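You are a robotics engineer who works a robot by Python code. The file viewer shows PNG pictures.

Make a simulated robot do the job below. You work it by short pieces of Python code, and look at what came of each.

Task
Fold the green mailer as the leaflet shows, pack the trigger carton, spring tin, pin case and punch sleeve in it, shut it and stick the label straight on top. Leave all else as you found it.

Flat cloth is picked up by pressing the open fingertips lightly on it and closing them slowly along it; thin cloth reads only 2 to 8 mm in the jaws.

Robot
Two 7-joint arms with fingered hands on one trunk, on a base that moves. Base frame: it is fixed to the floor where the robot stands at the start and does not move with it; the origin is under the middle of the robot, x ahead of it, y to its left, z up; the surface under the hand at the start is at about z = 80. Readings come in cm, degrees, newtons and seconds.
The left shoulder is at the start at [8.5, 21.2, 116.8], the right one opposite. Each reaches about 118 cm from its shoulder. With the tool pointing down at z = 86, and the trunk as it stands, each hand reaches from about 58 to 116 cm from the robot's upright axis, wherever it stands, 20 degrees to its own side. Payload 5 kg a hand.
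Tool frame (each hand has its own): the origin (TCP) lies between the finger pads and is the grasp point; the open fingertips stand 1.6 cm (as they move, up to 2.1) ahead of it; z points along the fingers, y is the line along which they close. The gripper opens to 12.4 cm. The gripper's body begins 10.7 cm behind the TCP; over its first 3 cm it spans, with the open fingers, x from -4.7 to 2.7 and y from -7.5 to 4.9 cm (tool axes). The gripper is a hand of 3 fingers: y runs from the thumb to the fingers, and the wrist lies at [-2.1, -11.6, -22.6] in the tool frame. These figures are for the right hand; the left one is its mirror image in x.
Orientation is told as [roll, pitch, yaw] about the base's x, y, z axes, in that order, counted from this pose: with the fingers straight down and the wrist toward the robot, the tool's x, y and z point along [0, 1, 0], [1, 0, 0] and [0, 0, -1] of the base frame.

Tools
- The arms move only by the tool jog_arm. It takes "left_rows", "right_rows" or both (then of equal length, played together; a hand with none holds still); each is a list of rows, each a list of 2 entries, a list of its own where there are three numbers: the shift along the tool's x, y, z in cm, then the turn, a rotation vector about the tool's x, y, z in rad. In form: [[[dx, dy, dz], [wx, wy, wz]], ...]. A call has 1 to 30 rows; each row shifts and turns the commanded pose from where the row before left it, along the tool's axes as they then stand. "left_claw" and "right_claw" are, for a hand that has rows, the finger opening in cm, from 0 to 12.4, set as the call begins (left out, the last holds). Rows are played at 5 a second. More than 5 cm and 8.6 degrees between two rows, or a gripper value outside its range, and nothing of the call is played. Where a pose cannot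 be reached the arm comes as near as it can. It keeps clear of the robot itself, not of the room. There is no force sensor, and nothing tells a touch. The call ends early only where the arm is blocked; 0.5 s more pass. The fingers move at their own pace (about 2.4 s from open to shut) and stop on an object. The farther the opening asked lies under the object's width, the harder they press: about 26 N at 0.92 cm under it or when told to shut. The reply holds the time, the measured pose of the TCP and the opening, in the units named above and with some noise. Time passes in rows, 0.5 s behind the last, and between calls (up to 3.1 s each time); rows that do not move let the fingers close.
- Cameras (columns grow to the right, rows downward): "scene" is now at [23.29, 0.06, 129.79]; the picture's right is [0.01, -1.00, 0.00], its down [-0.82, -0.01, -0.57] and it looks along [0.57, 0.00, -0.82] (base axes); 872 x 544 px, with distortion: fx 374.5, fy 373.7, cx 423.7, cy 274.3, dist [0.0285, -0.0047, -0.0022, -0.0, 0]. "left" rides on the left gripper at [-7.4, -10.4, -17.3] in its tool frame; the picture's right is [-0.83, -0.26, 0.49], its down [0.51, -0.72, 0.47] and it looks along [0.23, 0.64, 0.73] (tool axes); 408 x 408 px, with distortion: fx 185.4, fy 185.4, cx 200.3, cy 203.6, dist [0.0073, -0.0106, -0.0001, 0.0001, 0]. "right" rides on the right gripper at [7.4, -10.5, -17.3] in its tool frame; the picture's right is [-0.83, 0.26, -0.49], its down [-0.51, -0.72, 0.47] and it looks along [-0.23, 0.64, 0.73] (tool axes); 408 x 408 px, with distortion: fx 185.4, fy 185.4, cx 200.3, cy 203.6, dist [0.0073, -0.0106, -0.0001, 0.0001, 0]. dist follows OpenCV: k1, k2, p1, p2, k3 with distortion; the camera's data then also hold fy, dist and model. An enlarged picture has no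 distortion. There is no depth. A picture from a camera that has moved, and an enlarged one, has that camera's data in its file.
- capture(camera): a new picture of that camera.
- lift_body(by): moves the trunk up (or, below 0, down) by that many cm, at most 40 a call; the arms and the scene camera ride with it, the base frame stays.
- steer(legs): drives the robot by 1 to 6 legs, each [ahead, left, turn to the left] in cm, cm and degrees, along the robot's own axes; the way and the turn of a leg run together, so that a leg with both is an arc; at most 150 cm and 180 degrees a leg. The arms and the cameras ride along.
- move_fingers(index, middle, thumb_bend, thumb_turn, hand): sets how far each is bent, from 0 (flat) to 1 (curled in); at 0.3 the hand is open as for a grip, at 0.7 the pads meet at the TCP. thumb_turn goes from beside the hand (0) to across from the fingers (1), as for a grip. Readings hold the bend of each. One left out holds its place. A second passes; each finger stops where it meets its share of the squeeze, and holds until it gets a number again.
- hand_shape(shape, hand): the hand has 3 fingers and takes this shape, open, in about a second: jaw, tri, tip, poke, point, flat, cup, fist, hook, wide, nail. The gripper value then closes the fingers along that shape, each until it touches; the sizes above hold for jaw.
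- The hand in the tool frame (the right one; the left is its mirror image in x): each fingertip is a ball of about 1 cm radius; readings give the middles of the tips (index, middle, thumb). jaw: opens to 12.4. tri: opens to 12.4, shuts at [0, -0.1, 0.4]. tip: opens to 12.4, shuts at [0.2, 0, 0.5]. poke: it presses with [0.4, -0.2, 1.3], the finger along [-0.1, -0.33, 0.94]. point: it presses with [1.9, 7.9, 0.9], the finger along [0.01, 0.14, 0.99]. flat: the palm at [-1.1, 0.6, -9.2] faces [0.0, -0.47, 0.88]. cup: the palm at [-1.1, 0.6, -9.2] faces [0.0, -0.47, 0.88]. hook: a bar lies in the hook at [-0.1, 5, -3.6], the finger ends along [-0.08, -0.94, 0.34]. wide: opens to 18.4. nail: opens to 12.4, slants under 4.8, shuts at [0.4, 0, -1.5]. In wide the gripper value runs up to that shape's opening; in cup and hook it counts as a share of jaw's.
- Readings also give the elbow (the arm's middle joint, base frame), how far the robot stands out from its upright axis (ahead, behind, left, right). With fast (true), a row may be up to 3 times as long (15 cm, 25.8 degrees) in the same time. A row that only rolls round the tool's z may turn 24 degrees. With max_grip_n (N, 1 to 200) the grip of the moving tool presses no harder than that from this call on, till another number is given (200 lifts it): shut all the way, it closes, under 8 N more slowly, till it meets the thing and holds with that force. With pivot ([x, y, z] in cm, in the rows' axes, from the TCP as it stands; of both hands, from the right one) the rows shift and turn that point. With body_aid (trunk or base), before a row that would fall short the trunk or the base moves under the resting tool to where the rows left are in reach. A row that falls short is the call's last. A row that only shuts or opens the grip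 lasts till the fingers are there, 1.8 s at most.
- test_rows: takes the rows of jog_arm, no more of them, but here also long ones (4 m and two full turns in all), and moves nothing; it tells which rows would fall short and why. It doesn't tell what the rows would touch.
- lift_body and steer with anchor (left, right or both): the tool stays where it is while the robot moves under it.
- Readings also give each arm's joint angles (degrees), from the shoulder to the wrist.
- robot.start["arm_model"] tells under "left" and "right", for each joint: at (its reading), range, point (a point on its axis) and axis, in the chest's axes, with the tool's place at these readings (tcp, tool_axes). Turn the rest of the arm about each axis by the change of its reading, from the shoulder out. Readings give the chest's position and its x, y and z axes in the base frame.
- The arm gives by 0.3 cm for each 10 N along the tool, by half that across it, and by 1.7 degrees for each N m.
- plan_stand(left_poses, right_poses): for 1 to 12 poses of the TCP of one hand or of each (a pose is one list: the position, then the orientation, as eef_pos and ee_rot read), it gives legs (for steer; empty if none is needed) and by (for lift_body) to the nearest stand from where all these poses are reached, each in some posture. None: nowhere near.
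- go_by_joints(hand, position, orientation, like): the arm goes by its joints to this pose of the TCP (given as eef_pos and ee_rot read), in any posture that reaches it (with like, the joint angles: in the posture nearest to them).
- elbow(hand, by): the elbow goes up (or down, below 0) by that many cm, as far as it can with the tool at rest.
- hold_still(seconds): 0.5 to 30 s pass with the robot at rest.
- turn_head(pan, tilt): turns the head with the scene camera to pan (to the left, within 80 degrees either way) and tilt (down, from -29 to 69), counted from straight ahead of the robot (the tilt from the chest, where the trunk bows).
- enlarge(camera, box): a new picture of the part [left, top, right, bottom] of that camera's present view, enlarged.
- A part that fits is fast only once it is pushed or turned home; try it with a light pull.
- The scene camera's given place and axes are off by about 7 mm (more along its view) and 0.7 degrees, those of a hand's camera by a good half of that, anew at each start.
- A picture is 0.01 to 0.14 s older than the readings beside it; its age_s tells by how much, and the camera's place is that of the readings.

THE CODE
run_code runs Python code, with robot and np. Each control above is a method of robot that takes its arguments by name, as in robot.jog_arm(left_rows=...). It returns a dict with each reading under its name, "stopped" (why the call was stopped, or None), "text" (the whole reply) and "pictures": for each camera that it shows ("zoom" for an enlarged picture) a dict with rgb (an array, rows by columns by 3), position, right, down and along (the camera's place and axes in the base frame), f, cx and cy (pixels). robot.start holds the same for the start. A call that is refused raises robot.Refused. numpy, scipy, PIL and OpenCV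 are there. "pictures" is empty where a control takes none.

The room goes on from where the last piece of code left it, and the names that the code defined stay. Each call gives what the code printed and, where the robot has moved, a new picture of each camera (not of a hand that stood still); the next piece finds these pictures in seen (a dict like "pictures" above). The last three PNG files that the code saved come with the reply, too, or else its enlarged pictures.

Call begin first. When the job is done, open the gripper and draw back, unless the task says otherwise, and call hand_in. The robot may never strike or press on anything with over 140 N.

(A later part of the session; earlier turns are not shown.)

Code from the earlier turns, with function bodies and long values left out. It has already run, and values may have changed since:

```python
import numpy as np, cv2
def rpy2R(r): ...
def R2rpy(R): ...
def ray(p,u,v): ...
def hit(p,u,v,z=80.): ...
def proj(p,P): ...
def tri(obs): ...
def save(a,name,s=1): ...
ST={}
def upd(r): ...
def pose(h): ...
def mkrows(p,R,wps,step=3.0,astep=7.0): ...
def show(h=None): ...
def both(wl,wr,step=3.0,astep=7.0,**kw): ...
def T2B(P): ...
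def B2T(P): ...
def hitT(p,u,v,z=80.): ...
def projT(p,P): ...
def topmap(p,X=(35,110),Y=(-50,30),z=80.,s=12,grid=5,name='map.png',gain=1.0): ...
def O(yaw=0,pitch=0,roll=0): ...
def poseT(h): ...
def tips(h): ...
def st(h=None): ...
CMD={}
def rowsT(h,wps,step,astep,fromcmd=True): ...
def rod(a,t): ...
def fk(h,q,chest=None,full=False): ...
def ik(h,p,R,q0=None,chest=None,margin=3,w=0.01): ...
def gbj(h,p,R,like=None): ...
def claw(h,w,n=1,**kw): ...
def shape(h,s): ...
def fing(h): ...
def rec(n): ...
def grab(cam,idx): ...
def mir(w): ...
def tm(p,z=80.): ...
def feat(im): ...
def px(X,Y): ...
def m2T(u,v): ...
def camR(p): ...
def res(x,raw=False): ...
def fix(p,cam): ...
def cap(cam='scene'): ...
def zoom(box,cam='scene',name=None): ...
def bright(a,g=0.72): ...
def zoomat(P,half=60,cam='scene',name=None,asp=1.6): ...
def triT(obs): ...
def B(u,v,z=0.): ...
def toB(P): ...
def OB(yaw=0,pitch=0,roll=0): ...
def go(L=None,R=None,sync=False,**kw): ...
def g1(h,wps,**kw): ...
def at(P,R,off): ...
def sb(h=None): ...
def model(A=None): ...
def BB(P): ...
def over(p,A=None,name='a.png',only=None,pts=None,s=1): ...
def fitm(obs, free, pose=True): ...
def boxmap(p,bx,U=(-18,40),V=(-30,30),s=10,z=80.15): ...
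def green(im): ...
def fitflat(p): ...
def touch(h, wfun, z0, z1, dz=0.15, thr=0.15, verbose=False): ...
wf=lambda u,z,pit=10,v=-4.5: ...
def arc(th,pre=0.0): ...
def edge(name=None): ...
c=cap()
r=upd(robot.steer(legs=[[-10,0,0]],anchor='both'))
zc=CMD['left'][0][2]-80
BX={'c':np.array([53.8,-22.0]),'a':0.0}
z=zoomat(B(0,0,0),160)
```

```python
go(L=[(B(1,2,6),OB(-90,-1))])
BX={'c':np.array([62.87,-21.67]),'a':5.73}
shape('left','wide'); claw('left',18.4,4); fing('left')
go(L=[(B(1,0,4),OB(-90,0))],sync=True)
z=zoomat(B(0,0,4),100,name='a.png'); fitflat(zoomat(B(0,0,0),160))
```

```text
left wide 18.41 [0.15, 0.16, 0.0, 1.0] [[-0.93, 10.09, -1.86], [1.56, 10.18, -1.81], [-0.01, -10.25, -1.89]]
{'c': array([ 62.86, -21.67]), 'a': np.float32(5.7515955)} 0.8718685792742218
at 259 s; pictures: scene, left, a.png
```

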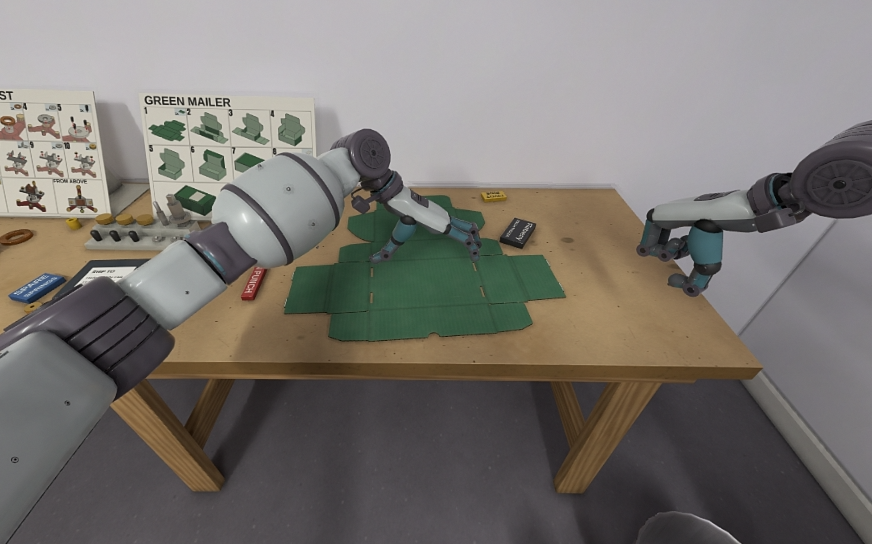

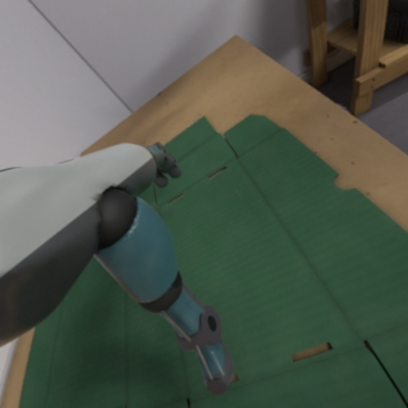

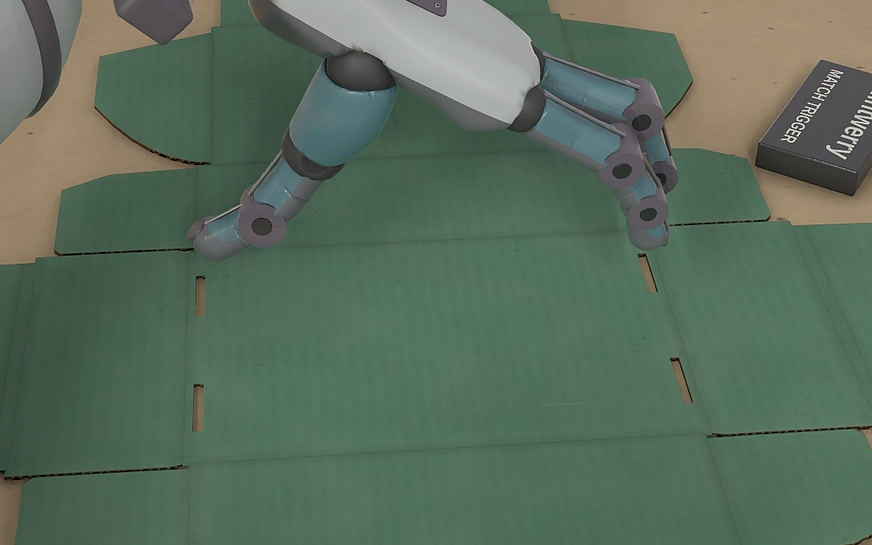

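```python
BX['a']=float(BX['a'])
go(L=[(B(1,0,8),OB(-90,0))])
ims=[]
for a,t in [(0.08,0.1),(0.0,0.2)]:
    upd(robot.move_fingers(index=a,middle=a,thumb_bend=t,hand='left')); fing('left'); ims.append(zoomat(B(1,0,12),100)['rgb'])
shape('left','flat'); fing('left'); ims.append(zoomat(B(1,0,12),100)['rgb'])
shape('left','cup'); fing('left'); ims.append(zoomat(B(1,0,12),100)['rgb'])
save(bright(np.vstack([np.hstack(ims[:2]),np.hstack(ims[2:])])),'a.png',0.6)
```

```text
left fingers 17.64 [0.13, 0.17, 0.15, 1.0] [[-1.32, 10.23, -1.33], [1.5, 9.98, -0.47], [2.32, -8.62, -0.82]]
left fingers 18.96 [0.0, 0.02, 0.28, 1.0] [[-1.65, 12.13, -3.13], [1.42, 12.81, -2.12], [2.19, -7.79, -0.46]]
left flat 0.0 [0.0, 0.01, 0.32, 0.11] [[-1.59, 11.8, -2.85], [1.53, 13.09, -2.41], [-6.43, 6.08, -5.5]]
left cup 5.83 [0.0, 0.0, 0.34, 0.15] [[-2.53, 12.19, -3.5], [1.26, 13.64, -2.99], [-6.33, 5.45, -4.48]]
at 264 s; pictures: scene, left, a.png
```

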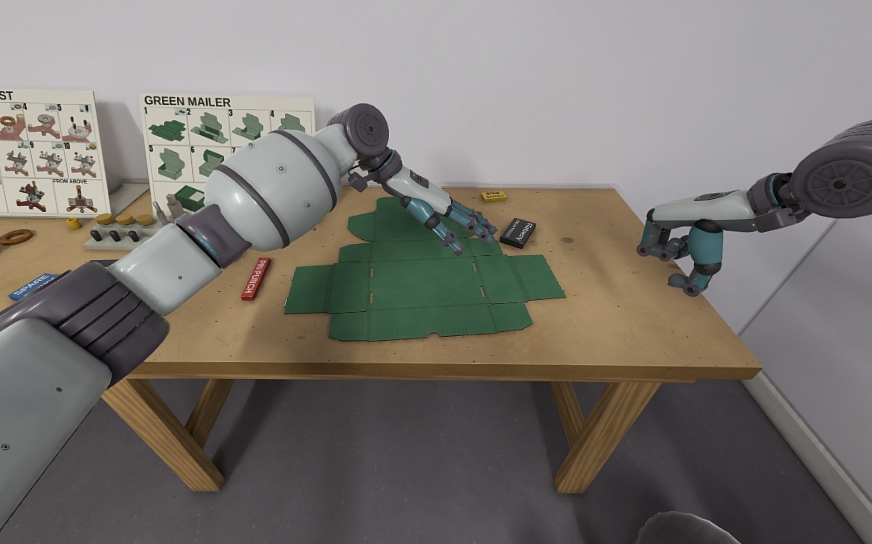

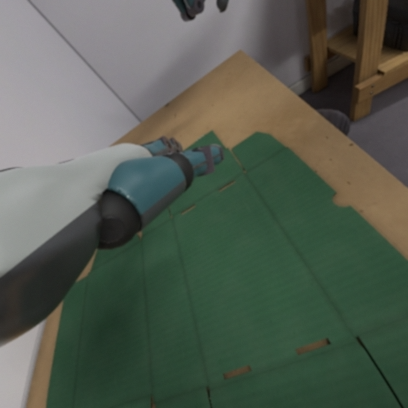

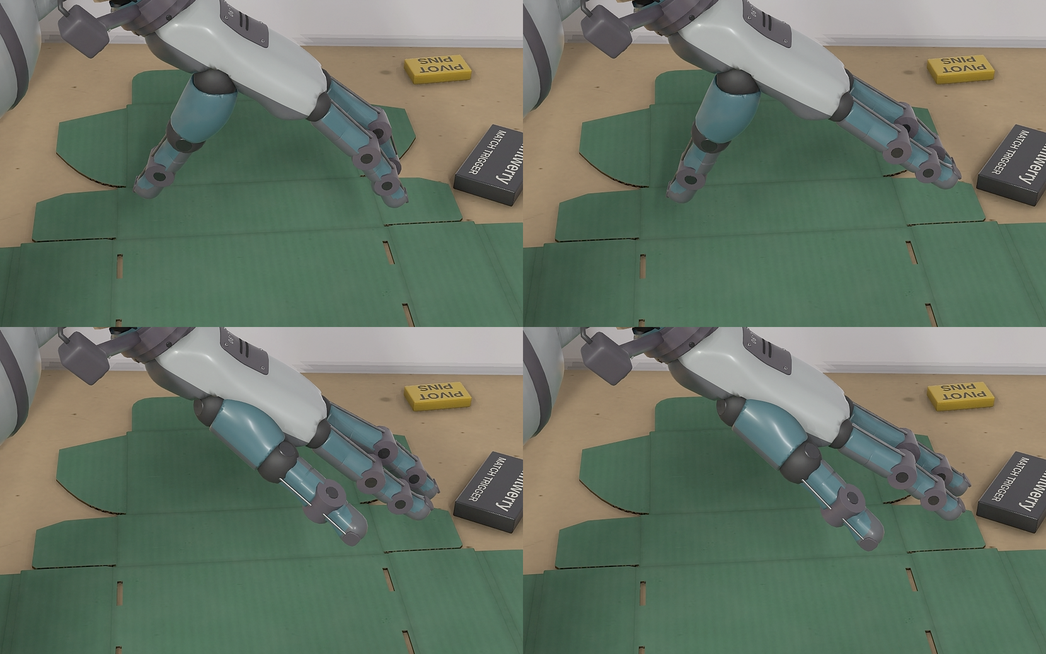

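```python
def mf(h,wait=1,**k):
    for i in range(wait+1): upd(robot.move_fingers(hand=h,**k))
    fing(h)
def padpose(h):
    shape(h,'jaw'); claw(h,12.4,2); mf(h,index=0.19,middle=0.14,thumb_bend=0.17,thumb_turn=1.0)
def padat(h,u,v,z,yaw):
    # level the tips; middle of (thumb, fingers) at u,v ; thumb->fingers along yaw
    T=np.array(ST[h+'_fingertips']); f=(T[0]+T[1])/2; d=f-T[2]; mid=(f+T[2])/2
    pit=-np.degrees(np.arctan2(d[2],d[1])); dy=-np.degrees(np.arctan2(d[0],np.hypot(d[1],d[2])))
    R=OB(yaw+dy,pit); return lambda u=u,v=v,z=z,R=R,mid=mid: at(B(u,v,z),R,mid), (yaw+dy,pit,mid)
padpose('left')
f,PL=padat('left',1,0,3,-90); print(PL)
go(L=[f()],sync=True); sb('left')
zc,e=touch('left',lambda z:f(z=z),2.0,0.5,thr=0.22,verbose=True); sb('left')
BX={'c':np.array([58.3,-21.8]),'a':2.9}
go(L=[at(B(1,0,zc),OB(*PL[:2]),PL[2])],step=0.5,astep=1); sb('left')
z=zoomat(B(0,0,0),160); over(z)
```

```text
left fingers 16.13 [0.18, 0.14, 0.19, 0.98] [[-1.13, 9.05, -0.46], [1.59, 10.59, -0.48], [-0.05, -8.46, -0.3]]
(np.float64(-90.87750931386705), np.float64(0.5328228518962504), array([ 0.09,  0.68, -0.39]))
L tcp [1.06 0.49 2.63] rpy [ -0.1   0.4 -90.8] w 16.12 tips [[-0.19, -8.54, 3.03], [2.51, -10.12, 3.03], [1.12, 8.95, 2.99]] bend [0.18, 0.14, 0.19, 0.98]
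1.85 -0.08 [1.79 1.79 1.81]
1.7 0.11 [1.83 1.83 1.85]
1.55 0.02 [1.59 1.59 1.61]
1.4 -0.0 [1.42 1.42 1.44]
1.25 -0.01 [1.24 1.24 1.29]
err left [-0.19 -0.18 -0.17] 0.6
1.1 0.14 [1.18 1.17 1.02]
err left [-0.04  0.02 -0.3 ] 0.7
0.95 0.27 [1.14 1.13 0.9 ]
L tcp [0.95 0.66 0.87] rpy [  0.1   1.2 -91.2] w 15.53 tips [[-0.36, -8.37, 1.14], [2.33, -9.96, 1.13], [0.0, 8.55, 0.9]] bend [0.18, 0.14, 0.14, 0.95]
err left [-0.06 -0.04 -0.43] 1.0
L tcp [0.98 0.72 1.  ] rpy [  0.1   1.4 -91.4] w 15.47 tips [[-0.37, -8.31, 1.24], [2.27, -9.82, 1.15], [-0.06, 8.55, 1.2]] bend [0.18, 0.14, 0.17, 0.92]
at 277 s; pictures: scene, left, a.png
```

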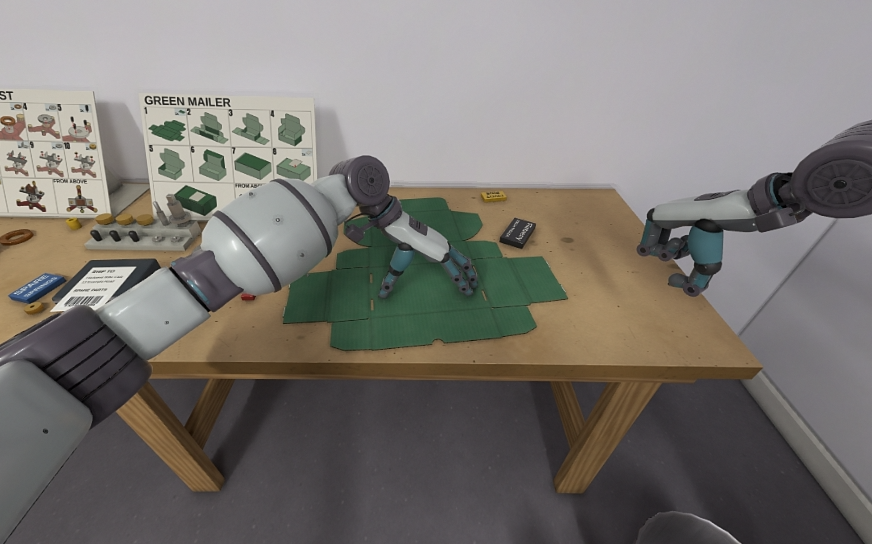

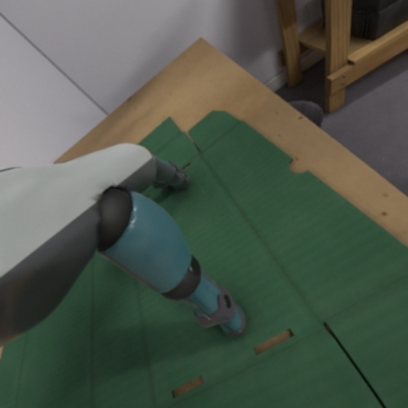

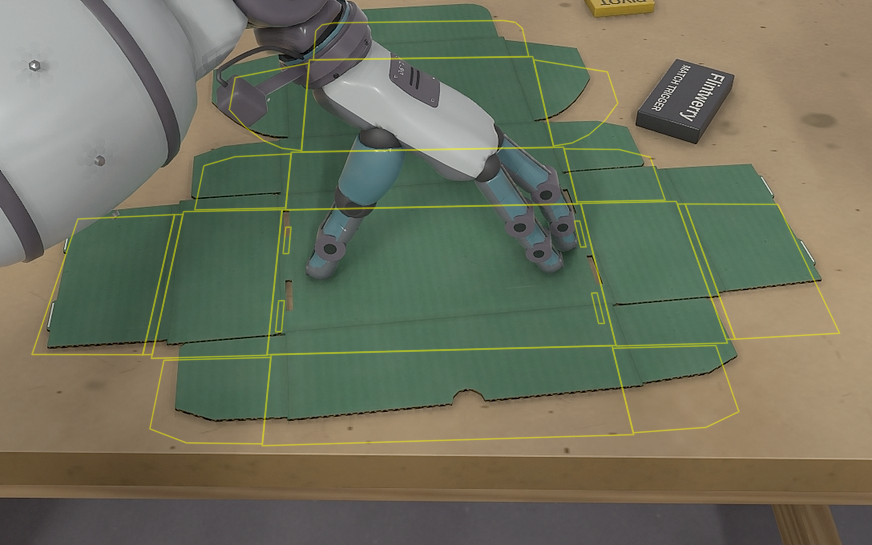

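```python
p,R=CMD['left']; go(L=[(p+[0,0,5],R),(B(0,24,14),OB(-20))])
def idxnail(h):
    shape(h,'jaw'); shape(h,'nail'); claw(h,4,8); mf(h,thumb_turn=0.0,thumb_bend=0.4,middle=1.0)
idxnail('left'); idxnail('right')
BX={'c':np.array([61.,-21.9]),'a':7.5}
z=zoomat(B(4,0,0),160); fitflat(z); BX['a']=float(BX['a']); over(z)
```

```text
left fingers 8.2 [0.68, 1.0, 0.34, 0.91] [[-0.29, 2.99, -1.41], [1.45, -0.9, -6.91], [-2.74, -6.16, 0.22]]
right fingers 8.23 [0.67, 1.0, 0.34, 0.91] [[0.41, 2.98, -1.45], [-1.4, -0.87, -6.87], [2.75, -6.2, 0.22]]
{'c': array([ 61.22, -21.85]), 'a': np.float32(7.9246173)} 0.9814805301500393
at 297 s; pictures: scene, right, left, a.png
```

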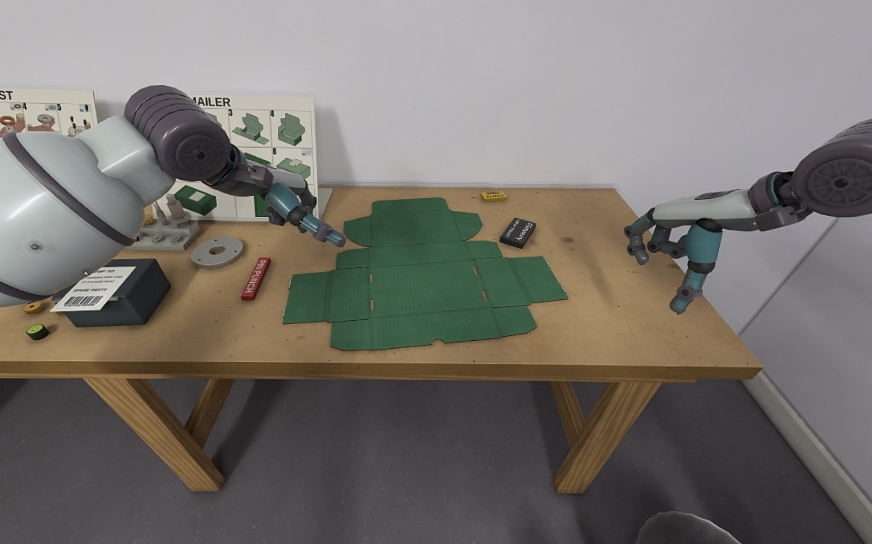

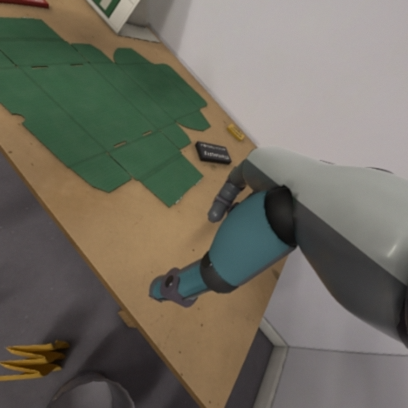

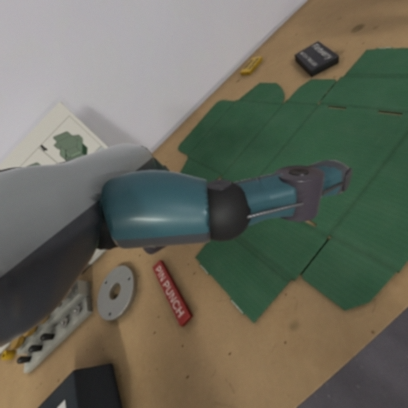

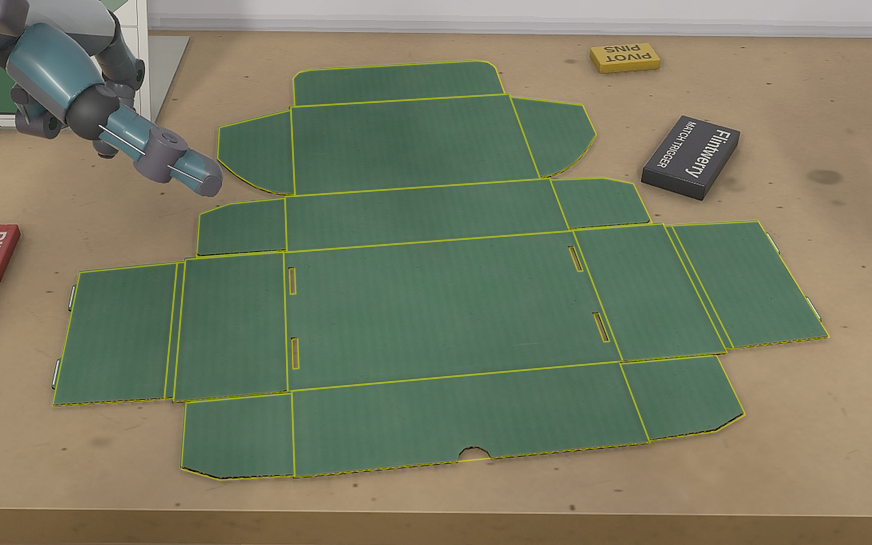

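```python
mf('left',wait=2,thumb_turn=1.0,thumb_bend=1.0); mf('right',wait=2,thumb_turn=1.0,thumb_bend=1.0)
IL=np.array(ST['left_fingertips'][0]); IR=np.array(ST['right_fingertips'][0])
wl=lambda u,z:at(B(u,16.2,z),OB(0,-3),IL); wr=lambda u,z:at(B(u,-16.2,z),OB(0,-3),IR)
go(L=[wl(16.8,12),wl(16.8,4)],R=[wr(16.8,12),wr(16.8,4)],sync=True); sb()
zl,e=touch('left',lambda z:wl(16.8,z),1.7,0.5,thr=0.08); zr,e=touch('right',lambda z:wr(16.8,z),1.7,0.5,thr=0.08); print(zl,zr); sb()
z=zoomat(B(10,0,0),130); over(z)
```

```text
left fingers 1.67 [0.67, 1.0, 1.0, 0.91] [[-0.29, 3.08, -1.35], [1.45, -0.9, -6.91], [-1.76, 4.19, -4.03]]
right fingers 0.01 [0.64, 1.0, 0.9, 1.0] [[0.22, 3.35, -1.4], [-1.41, -0.62, -6.97], [0.98, 2.1, -1.31]]
L tcp [13.75 16.57  2.45] rpy [ 0.3 -3.  -0. ] w 1.67 tips [[16.76, 16.27, 3.96], [12.49, 17.98, 9.31], [17.72, 14.79, 6.68]] bend [0.67, 1.0, 1.0, 0.91]
R tcp [ 13.43 -16.34   2.46] rpy [ 0.1 -2.9  0.3] w 0.01 tips [[16.7, -16.11, 4.03], [12.47, -17.77, 9.39], [15.46, -15.36, 3.88]] bend [0.64, 1.0, 0.9, 1.0]
0.6500000000000002 1.55
L tcp [13.89 16.39 -0.73] rpy [ 0.  -3.6  0.1] w 1.59 tips [[16.87, 15.96, 0.93], [12.56, 17.84, 6.11], [17.85, 14.63, 3.62]] bend [0.68, 1.0, 1.0, 0.91]
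R tcp [ 13.61 -16.44   0.23] rpy [ 0.1 -3.1  0.3] w 0.01 tips [[16.88, -16.2, 1.81], [12.62, -17.86, 7.15], [15.63, -15.45, 1.65]] bend [0.64, 1.0, 0.9, 1.0]
at 315 s; pictures: scene, right, left, a.png
```

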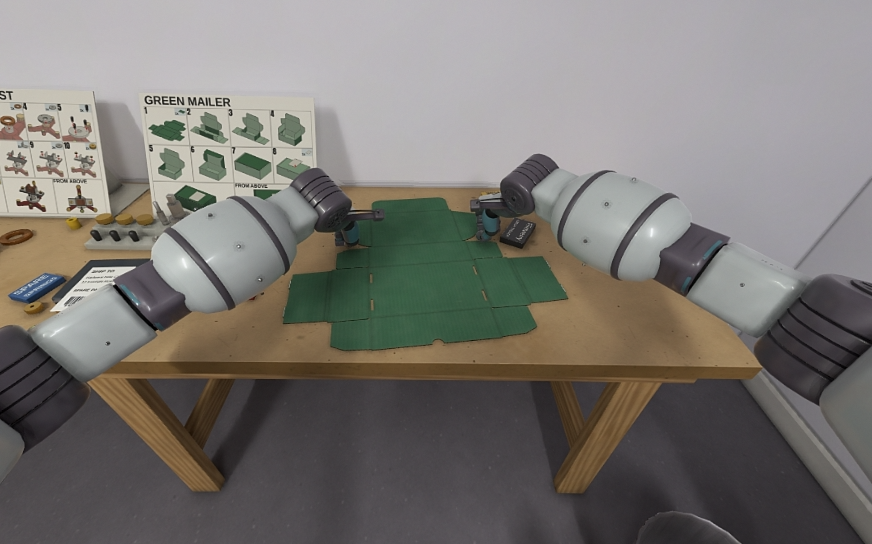

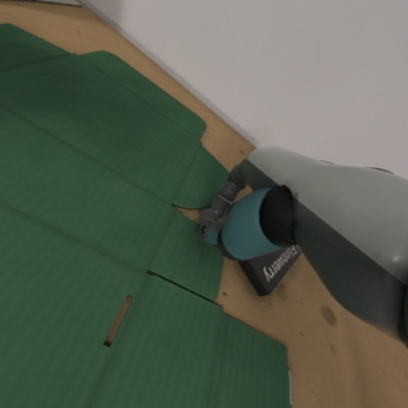

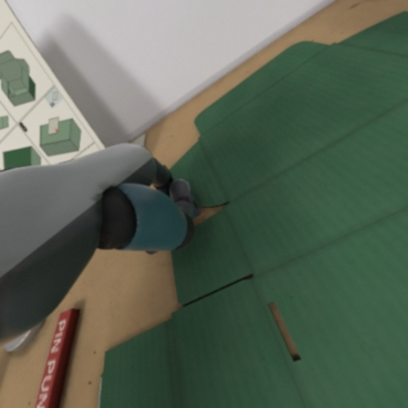

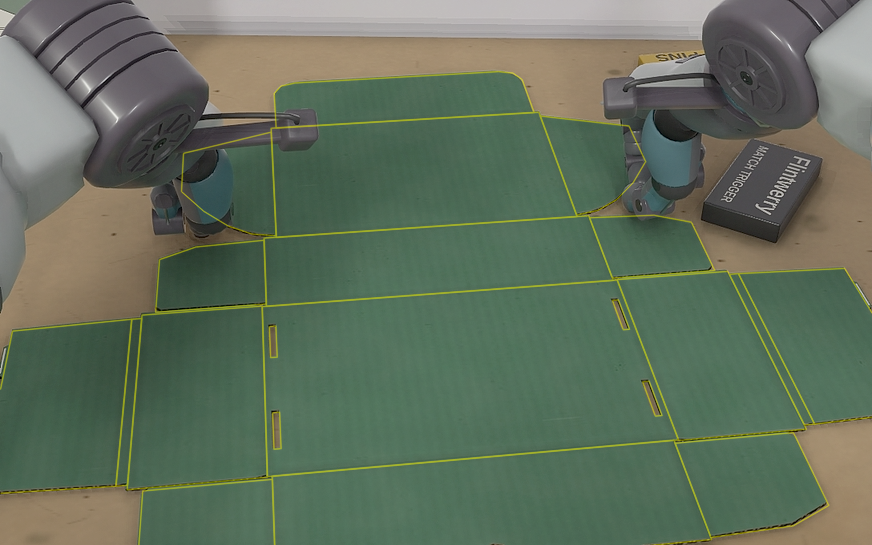

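```python
go(R=[wr(16.8,7)])
shape('right','nail'); claw('right',4,8); mf('right',wait=2,thumb_turn=0.5,thumb_bend=1.0,middle=1.0)
IR=np.array(ST['right_fingertips'][0])
```

```text
right fingers 2.49 [0.67, 1.0, 1.0, 0.83] [[0.3, 2.99, -1.39], [-1.28, -0.84, -6.93], [2.54, 4.17, -4.46]]
at 324 s; pictures: scene, right
```

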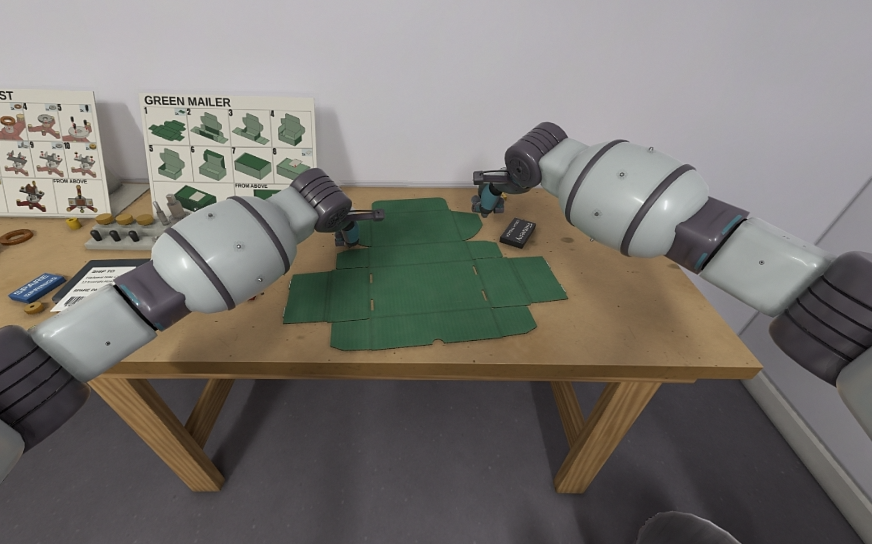

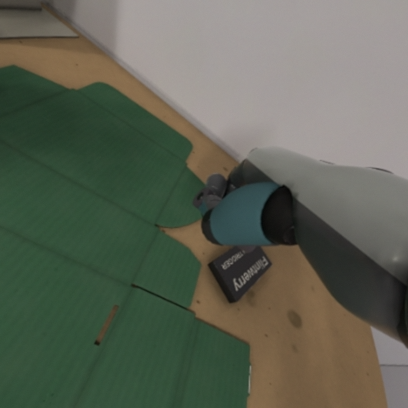

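```python
go(R=[wr(16.8,3)],sync=True)
zr,e=touch('right',lambda z:wr(16.8,z),1.5,0.5,thr=0.17); print(zr); sb('right')
zl=0.75; zr=max(zr,0.75)
go(L=[wl(16.0,zl)],R=[wr(16.0,zr)],step=0.4)
c0,a0=BX['c'].copy(),BX['a']; c1,a1=np.array([53.6,-21.5]),0.0
Lw=[];Rw=[]
for t in np.linspace(0,1,19)[1:]:
    BX={'c':c0+(c1-c0)*t,'a':a0+(a1-a0)*t}; Lw.append(wl(16.0,zl)); Rw.append(wr(16.0,zr))
go(L=Lw,R=Rw); sb()
z=zoomat(B(4,0,0),160); over(z)
```

```text
err right [ 0.04 -0.19 -0.26] 0.4
0.6000000000000002
R tcp [ 13.87 -16.31  -0.68] rpy [ 0.2 -3.3 -0.1] w 2.39 tips [[16.75, -15.91, 1.01], [12.63, -17.61, 6.19], [17.78, -13.79, 4.02]] bend [0.68, 1.0, 1.0, 0.83]
L tcp [13.02 16.57 -0.56] rpy [ 0.2 -3.3  0.1] w 1.62 tips [[16.02, 16.29, 1.13], [11.72, 17.99, 6.29], [17.0, 14.79, 3.76]] bend [0.67, 1.0, 1.0, 0.91]
R tcp [ 13.15 -16.44  -0.59] rpy [ 0.3 -3.4 -0.3] w 2.39 tips [[16.19, -16.08, 1.19], [11.9, -17.75, 6.27], [17.06, -13.94, 4.12]] bend [0.67, 1.0, 1.0, 0.83]
at 335 s; pictures: scene, right, left, a.png
```

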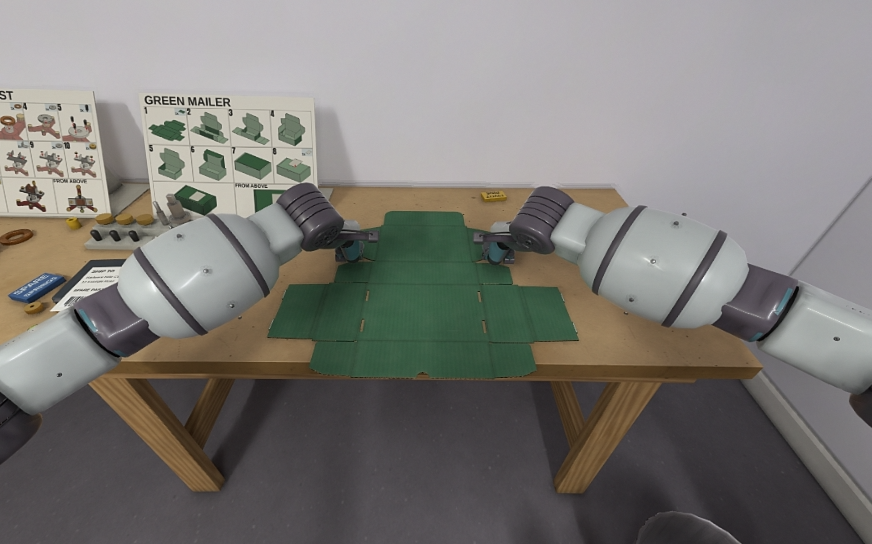

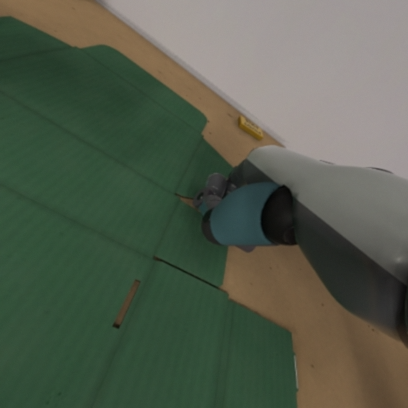

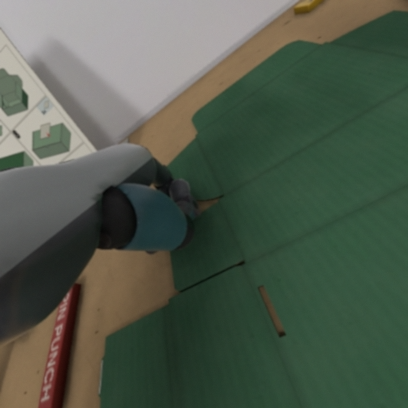

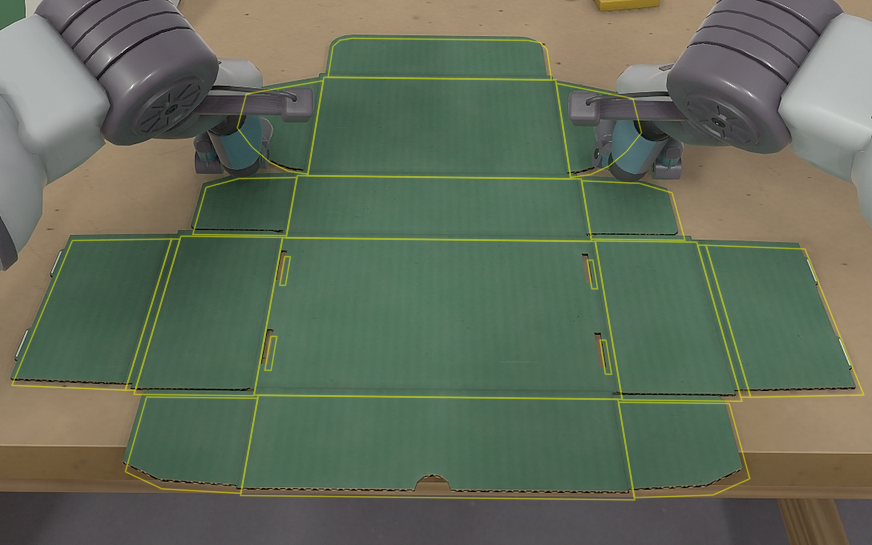

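```python
go(L=[wl(17,1.0),wl(17,12),(B(4,20,16),OB(-30))],R=[wr(17,1.0),wr(17,12),(B(-5,-28,16),OB(10))])
padpose('left')
def thumbnail(h):
    shape(h,'jaw'); shape(h,'nail'); claw(h,4,8); mf(h,index=1.0,middle=1.0)
thumbnail('right'); TN=np.array(ST['right_fingertips'][2])
z=zoomat(B(4,0,0),160); fitflat(z); BX['a']=float(BX['a'])
f,PL=padat('left',4,0,3,-90)
go(L=[f(z=10),f()],sync=True)
zc,e=touch('left',lambda z:f(z=z),1.7,0.6,thr=0.3); print(zc); sb('left')
wt=lambda u,z,pit=0,v=-5:at(B(u,v,z),OB(0,pit),TN)
go(R=[wt(-20,10,0,-15),wt(-19.5,3),wt(-19,-1.8)],sync=True); go(R=[wt(-14.2,-1.6)],step=1,sync=True); sb('right')
```

```text
err right [ 0.19 -0.17  0.18] 0.5
left fingers 16.13 [0.19, 0.14, 0.17, 0.98] [[-1.1, 9.12, -0.48], [1.65, 10.62, -0.44], [-0.09, -8.6, -0.22]]
right fingers 3.87 [0.98, 1.0, 0.49, 1.0] [[0.77, -1.13, -6.61], [-1.41, -0.96, -6.86], [0.3, -3.03, -1.63]]
{'c': array([ 54.13, -21.25]), 'a': np.float64(0.11875624023377895)} 0.9962828885253827
err left [-0.01  0.1  -0.38] 0.6
0.8000000000000003
L tcp [3.93 0.54 0.85] rpy [  0.4   0.7 -91.6] w 16.21 tips [[2.6, -8.54, 1.29], [5.3, -10.11, 1.07], [3.41, 9.14, 1.25]] bend [0.18, 0.14, 0.22, 0.92]
err right [-0.02  0.17 -0.8 ] 1.6
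err right [ 0.33 -0.22 -0.7 ] 2.3
R tcp [-11.5   -5.08  -2.53] rpy [-0.5 -2.2 -0.3] w 4.5 tips [[-12.3, -4.19, 4.52], [-12.6, -6.39, 4.89], [-14.82, -4.78, -1.08]] bend [1.0, 1.0, 0.48, 0.98]
at 364 s; pictures: scene, right, left, 485_zoom.png
```

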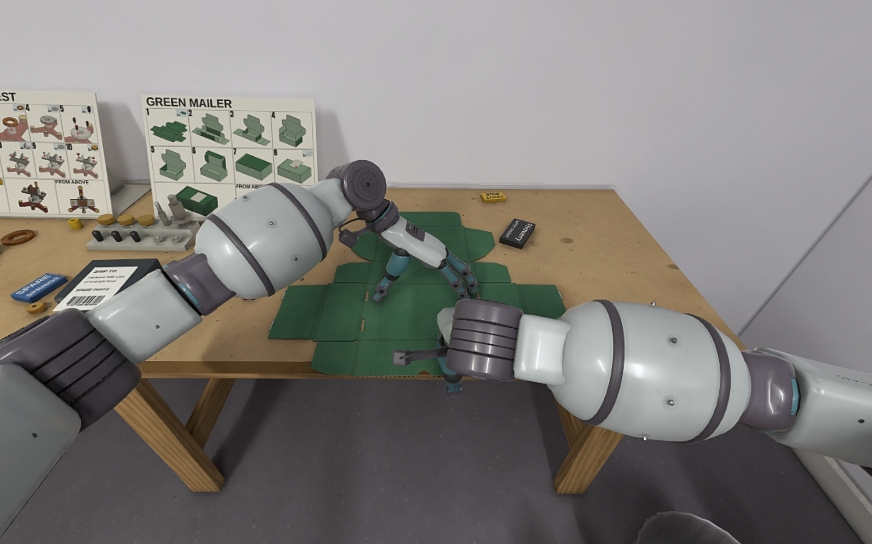

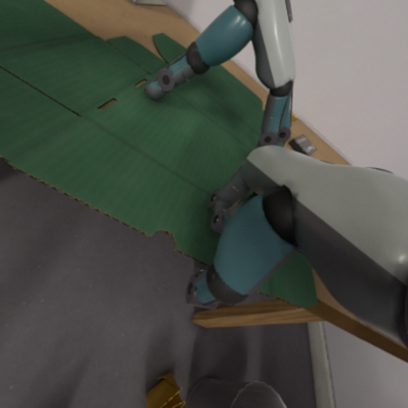

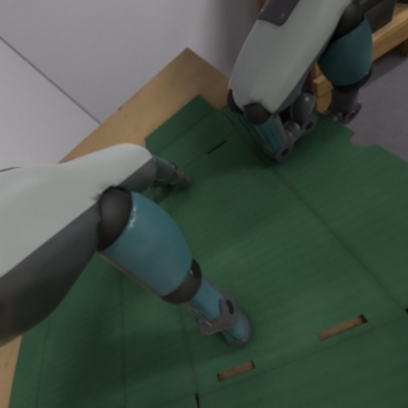

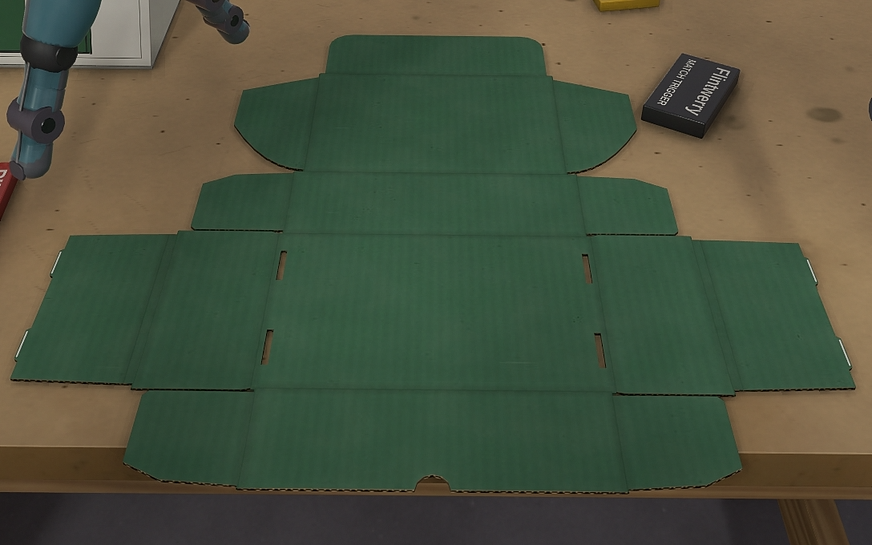

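```python
def fw(th,r=6.4,off=1.2):
    t=np.radians(th); return (-7.8-r*np.cos(t)-off*np.sin(t), 0.1+r*np.sin(t)-off*np.cos(t))
go(R=[wt(*fw(t),pit=p) for t,p in [(5,-4),(10,-8),(20,-13),(30,-18),(40,-22),(50,-25)]],step=0.6,astep=3,sync=True); sb()
z=zoomat(B(-5,3,2),110); over(z,{'F':50},'a.png',only=['F','FL','FR','B'])
```

```text
err right [-0.51  0.26  2.12] 3.5
L tcp [4.06 0.52 0.98] rpy [  0.3   0.9 -91.5] w 16.44 tips [[2.48, -8.79, 1.56], [5.01, -9.98, 1.24], [1.39, 9.07, 1.4]] bend [0.16, 0.14, 0.15, 0.85]
R tcp [-8.89 -5.56  1.91] rpy [  0.6 -21.6   0.3] w 4.62 tips [[-11.99, -4.82, 8.31], [-12.27, -6.99, 7.99], [-12.53, -5.31, 2.22]] bend [1.0, 1.0, 0.47, 0.98]
at 367 s; pictures: scene, right, left, a.png
```

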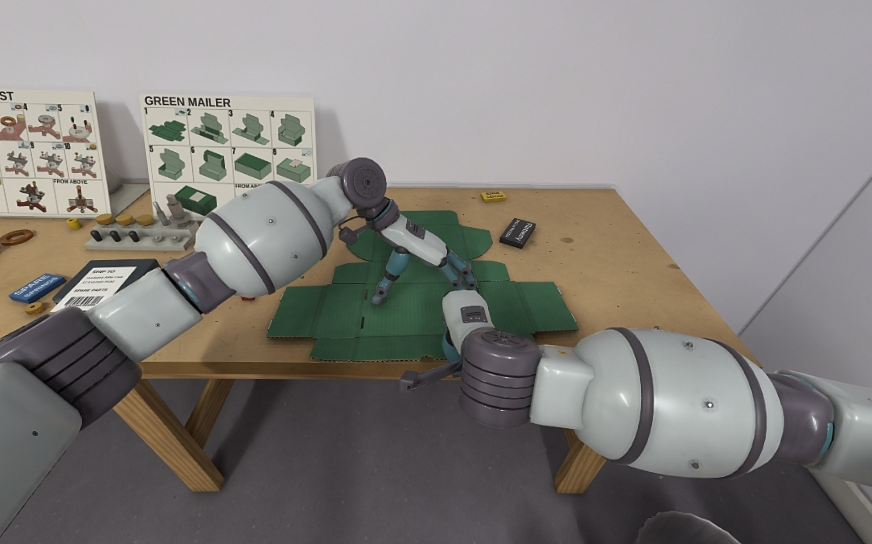

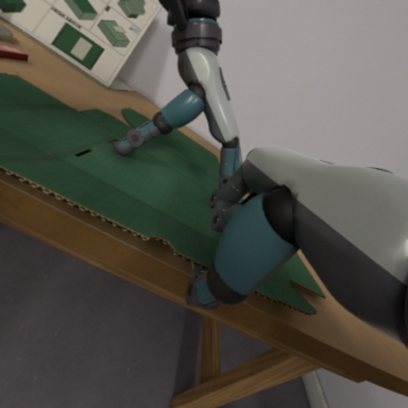

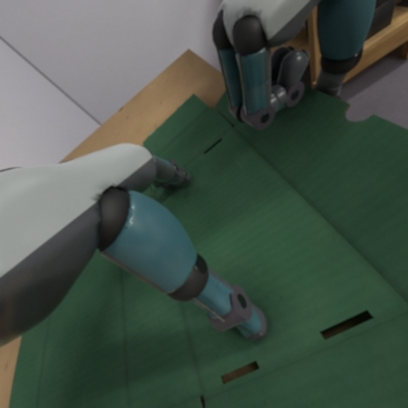

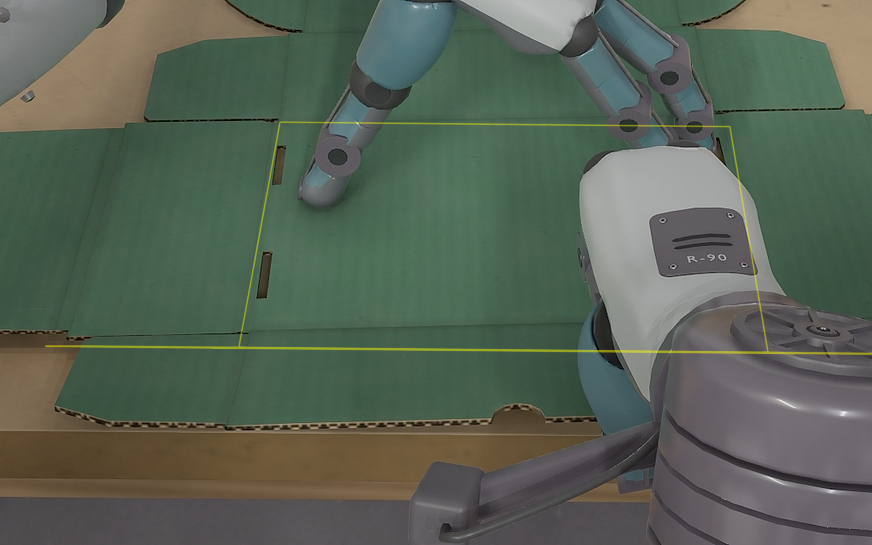

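```python
p,R=poseT('right'); CMD['right']=(p+[0,0,0.3],R)
p,R=CMD['left']; go(L=[(p-[0,0,0.15],R)])
go(R=[wt(*fw(t),pit=p) for t,p in [(45,-23),(55,-26),(65,-28),(75,-30),(85,-32),(95,-34)]],step=0.6,astep=3); sb()
z=zoomat(B(-5,3,2),110); over(z,{'F':95},'a.png',only=['F','FL','FR','B'])
```

```text
err left [-0.    0.15 -0.68] 0.5
L tcp [4.06 0.57 0.76] rpy [  0.1   0.2 -91.4] w 16.22 tips [[2.77, -8.34, 1.27], [5.31, -10.07, 1.34], [1.38, 9.18, 1.23]] bend [0.19, 0.14, 0.14, 0.85]
R tcp [-4.99 -5.22  6.74] rpy [  0.2 -33.7  -0.1] w 4.66 tips [[-9.36, -4.41, 12.34], [-9.58, -6.58, 11.98], [-8.75, -4.92, 6.15]] bend [1.0, 1.0, 0.47, 0.98]
at 372 s; pictures: scene, right, left, a.png
```

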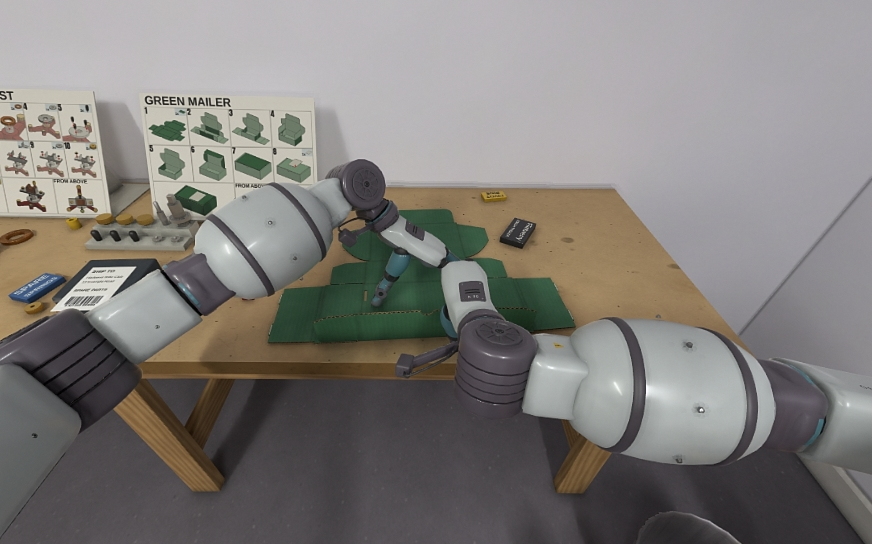

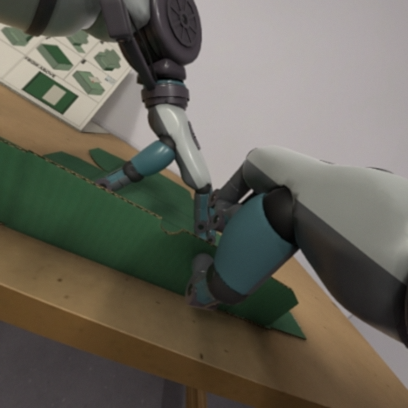

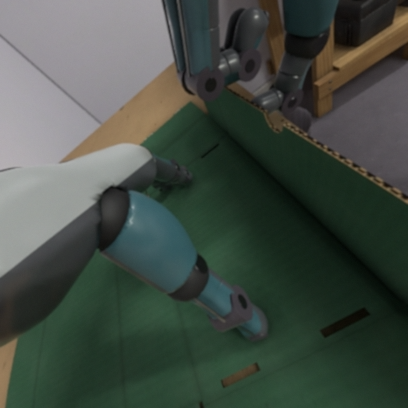

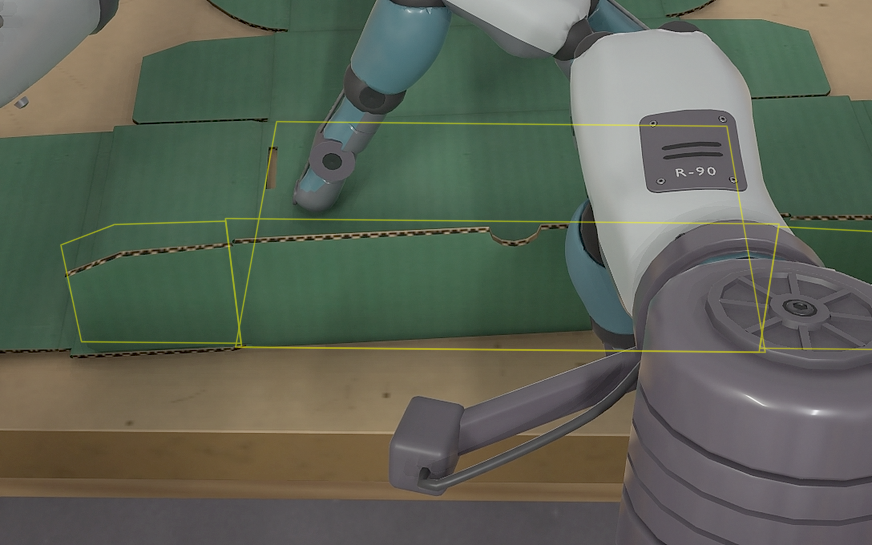

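```python
go(R=[wt(*fw(t),pit=p) for t,p in [(80,-32),(60,-30),(45,-30)]]+[wt(-18,5,-30),wt(-20,8,-30,-25)],step=1.5)
z=zoomat(B(-3,0,2),130,name='a.png')
```

```text
err right [ -1.27 -10.81   1.86] 0.3
at 376 s; pictures: scene, right, a.png
```

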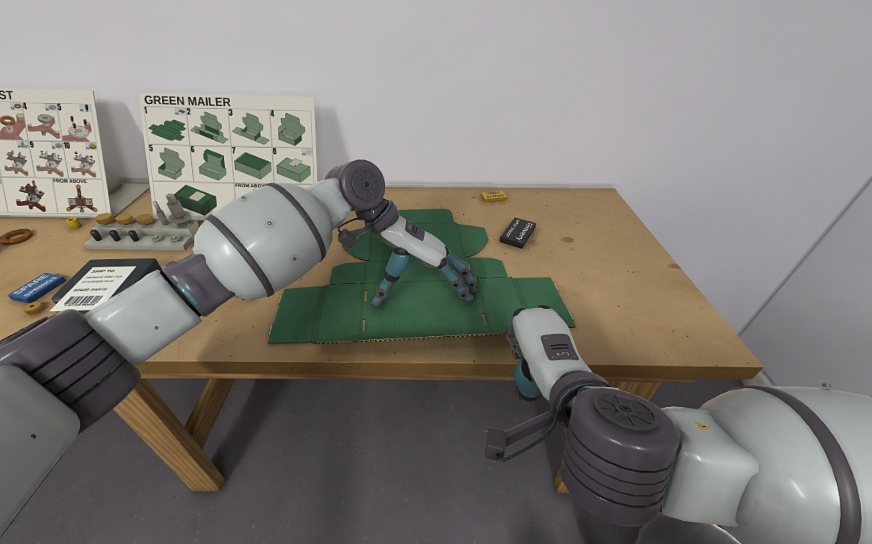

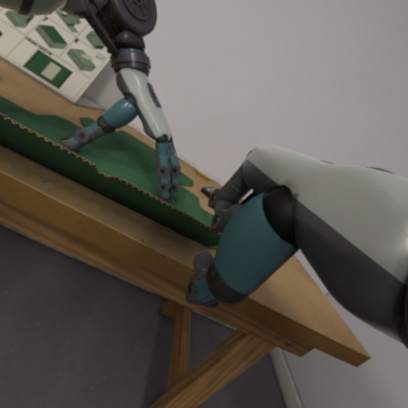

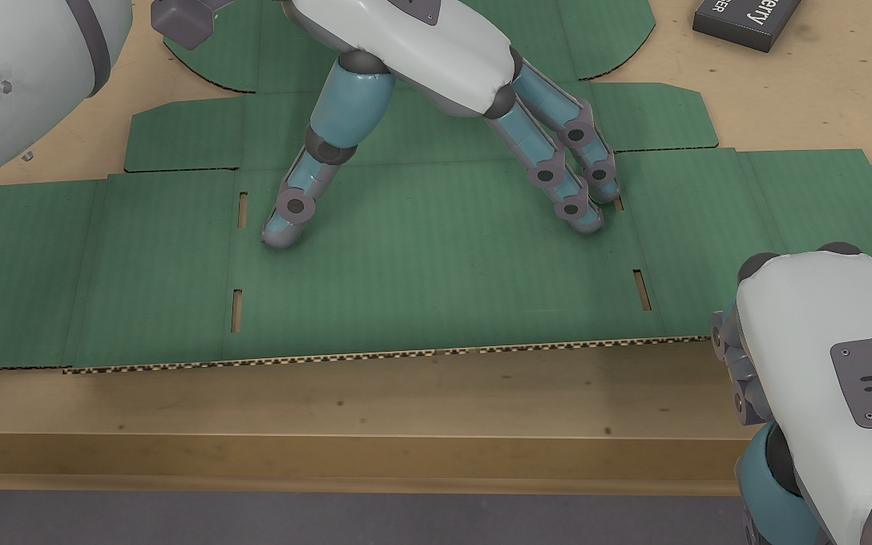

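```python
def fitpts(p,L,z=80.12):
    # L: list of ((u,v) in box frame,(px,py))
    Q=np.array([hitT(p,*q,z)[:2] for _,q in L]); P=np.array([a for a,_ in L],float)
    pc,qc=P.mean(0),Q.mean(0); H=(P-pc).T@(Q-qc); a=np.arctan2(H[0,1]-H[1,0],H[0,0]+H[1,1])
    R=np.array([[np.cos(a),-np.sin(a)],[np.sin(a),np.cos(a)]]); BX['c']=qc-R@pc; BX['a']=float(np.degrees(a))
    print(BX,np.linalg.norm(P@R.T+BX['c']-Q,axis=1))
fitpts(z,[((4.1,11.5),(243,210)),((-4.1,11.5),(237,311)),((-4.1,-11.5),(642,290))])
st('right'); print(r['text'][:200]); CMD.pop('right')
_go2=go
def go(L=None,R=None,**kw):
    r=_go2(L,R,**kw)
    if r is not None:
        t=r['text'].split('time_s')[0].strip()
        extra=[l for l in r['text'].split('\n') if l and not l.split(':')[0] in r]
        if extra: print('NOTE',extra)
    return r
```

```text
{'c': array([ 55.03, -21.13]), 'a': 4.816179913960425} [0.02 0.02 0.01]
R [ 38.9  -35.77  86.24] rpy [  0.3 -30.   -0.2] w 4.44 tips [[34.9, -34.96, 92.11], [34.65, -37.13, 91.76], [35.32, -35.53, 86.23]] J [87.8, 59.7, -84.1, 143.9, -6.0, -83.9, 87.9]
time_s: 243.9
left_eef_pos: [67.79, 6.89, 85.11]
left_ee_rot: [0.3, -1.0, -62.8]
left_gripper_width: 12.29
left_shape: jaw
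left_bend: [0.31, 0.3, 0.3, 0.97]
left_fingertips: [[-0.84, 6.93, 0.5], [1.55
at 376 s; pictures: none, as the robot has not moved
```

```python
p,R=CMD['left']; go(L=[(p+[0,0,5],R)])
shape('left','jaw'); claw('left',0.5,10); fing('left')
r=upd(robot.steer(legs=[[-4,0,0]],anchor='both')); CMD.clear()
hl=lambda u,v,z,yaw=-90,pit=0:(B(u,v,z),OB(yaw,pit))
go(L=[hl(1.5,5,4)],sync=True)
zc,e=touch('left',lambda z:hl(1.5,5,z),2.2,0.9,thr=0.4); print(zc); sb('left')
wt=lambda u,z,pit=0,v=-4:at(B(u,v,z),OB(0,pit),TN)
go(R=[wt(-18,4,-25),wt(*fw(42),-25)],sync=True,step=2)
go(R=[wt(*fw(t),pit=p) for t,p in [(50,-26),(60,-28),(70,-30),(80,-32),(90,-34),(100,-36),(110,-38),(120,-40)]],step=0.6,astep=3,sync=True); sb()
zz1=zoomat(B(-3,0,2),130,name='a.png')
go(R=[wt(*fw(t),pit=p) for t,p in [(105,-38),(90,-35),(75,-32),(60,-30)]],step=1)
z=zoomat(B(-3,0,2),130,name='b.png')
```

```text
left jaw 0.61 [0.68, 0.69, 0.68, 1.0] [[-0.89, 1.23, 0.53], [1.46, 1.26, 0.45], [-0.06, -1.43, 0.41]]
err left [ 0.07  0.01 -0.42] 0.3
1.4500000000000006
L tcp [1.43 4.99 1.87] rpy [  0.1   0.3 -90. ] w 0.56 tips [[0.63, 3.82, 1.34], [2.89, 3.73, 1.42], [1.48, 6.29, 1.47]] bend [0.68, 0.68, 0.68, 1.0]
err right [ 0.25  0.15 -0.11] 0.3
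L tcp [1.44 4.94 1.86] rpy [  0.2   0.4 -90.1] w 0.62 tips [[0.64, 3.78, 1.33], [2.9, 3.68, 1.41], [1.38, 6.29, 1.61]] bend [0.69, 0.68, 0.68, 1.0]
R tcp [-2.53 -4.43  7.05] rpy [ -0.1 -39.8   0.3] w 4.44 tips [[-7.48, -3.61, 12.15], [-7.65, -5.78, 11.78], [-6.07, -4.05, 6.34]] bend [1.0, 1.0, 0.49, 0.98]
at 397 s; pictures: scene, right, left, a.png, b.png
```

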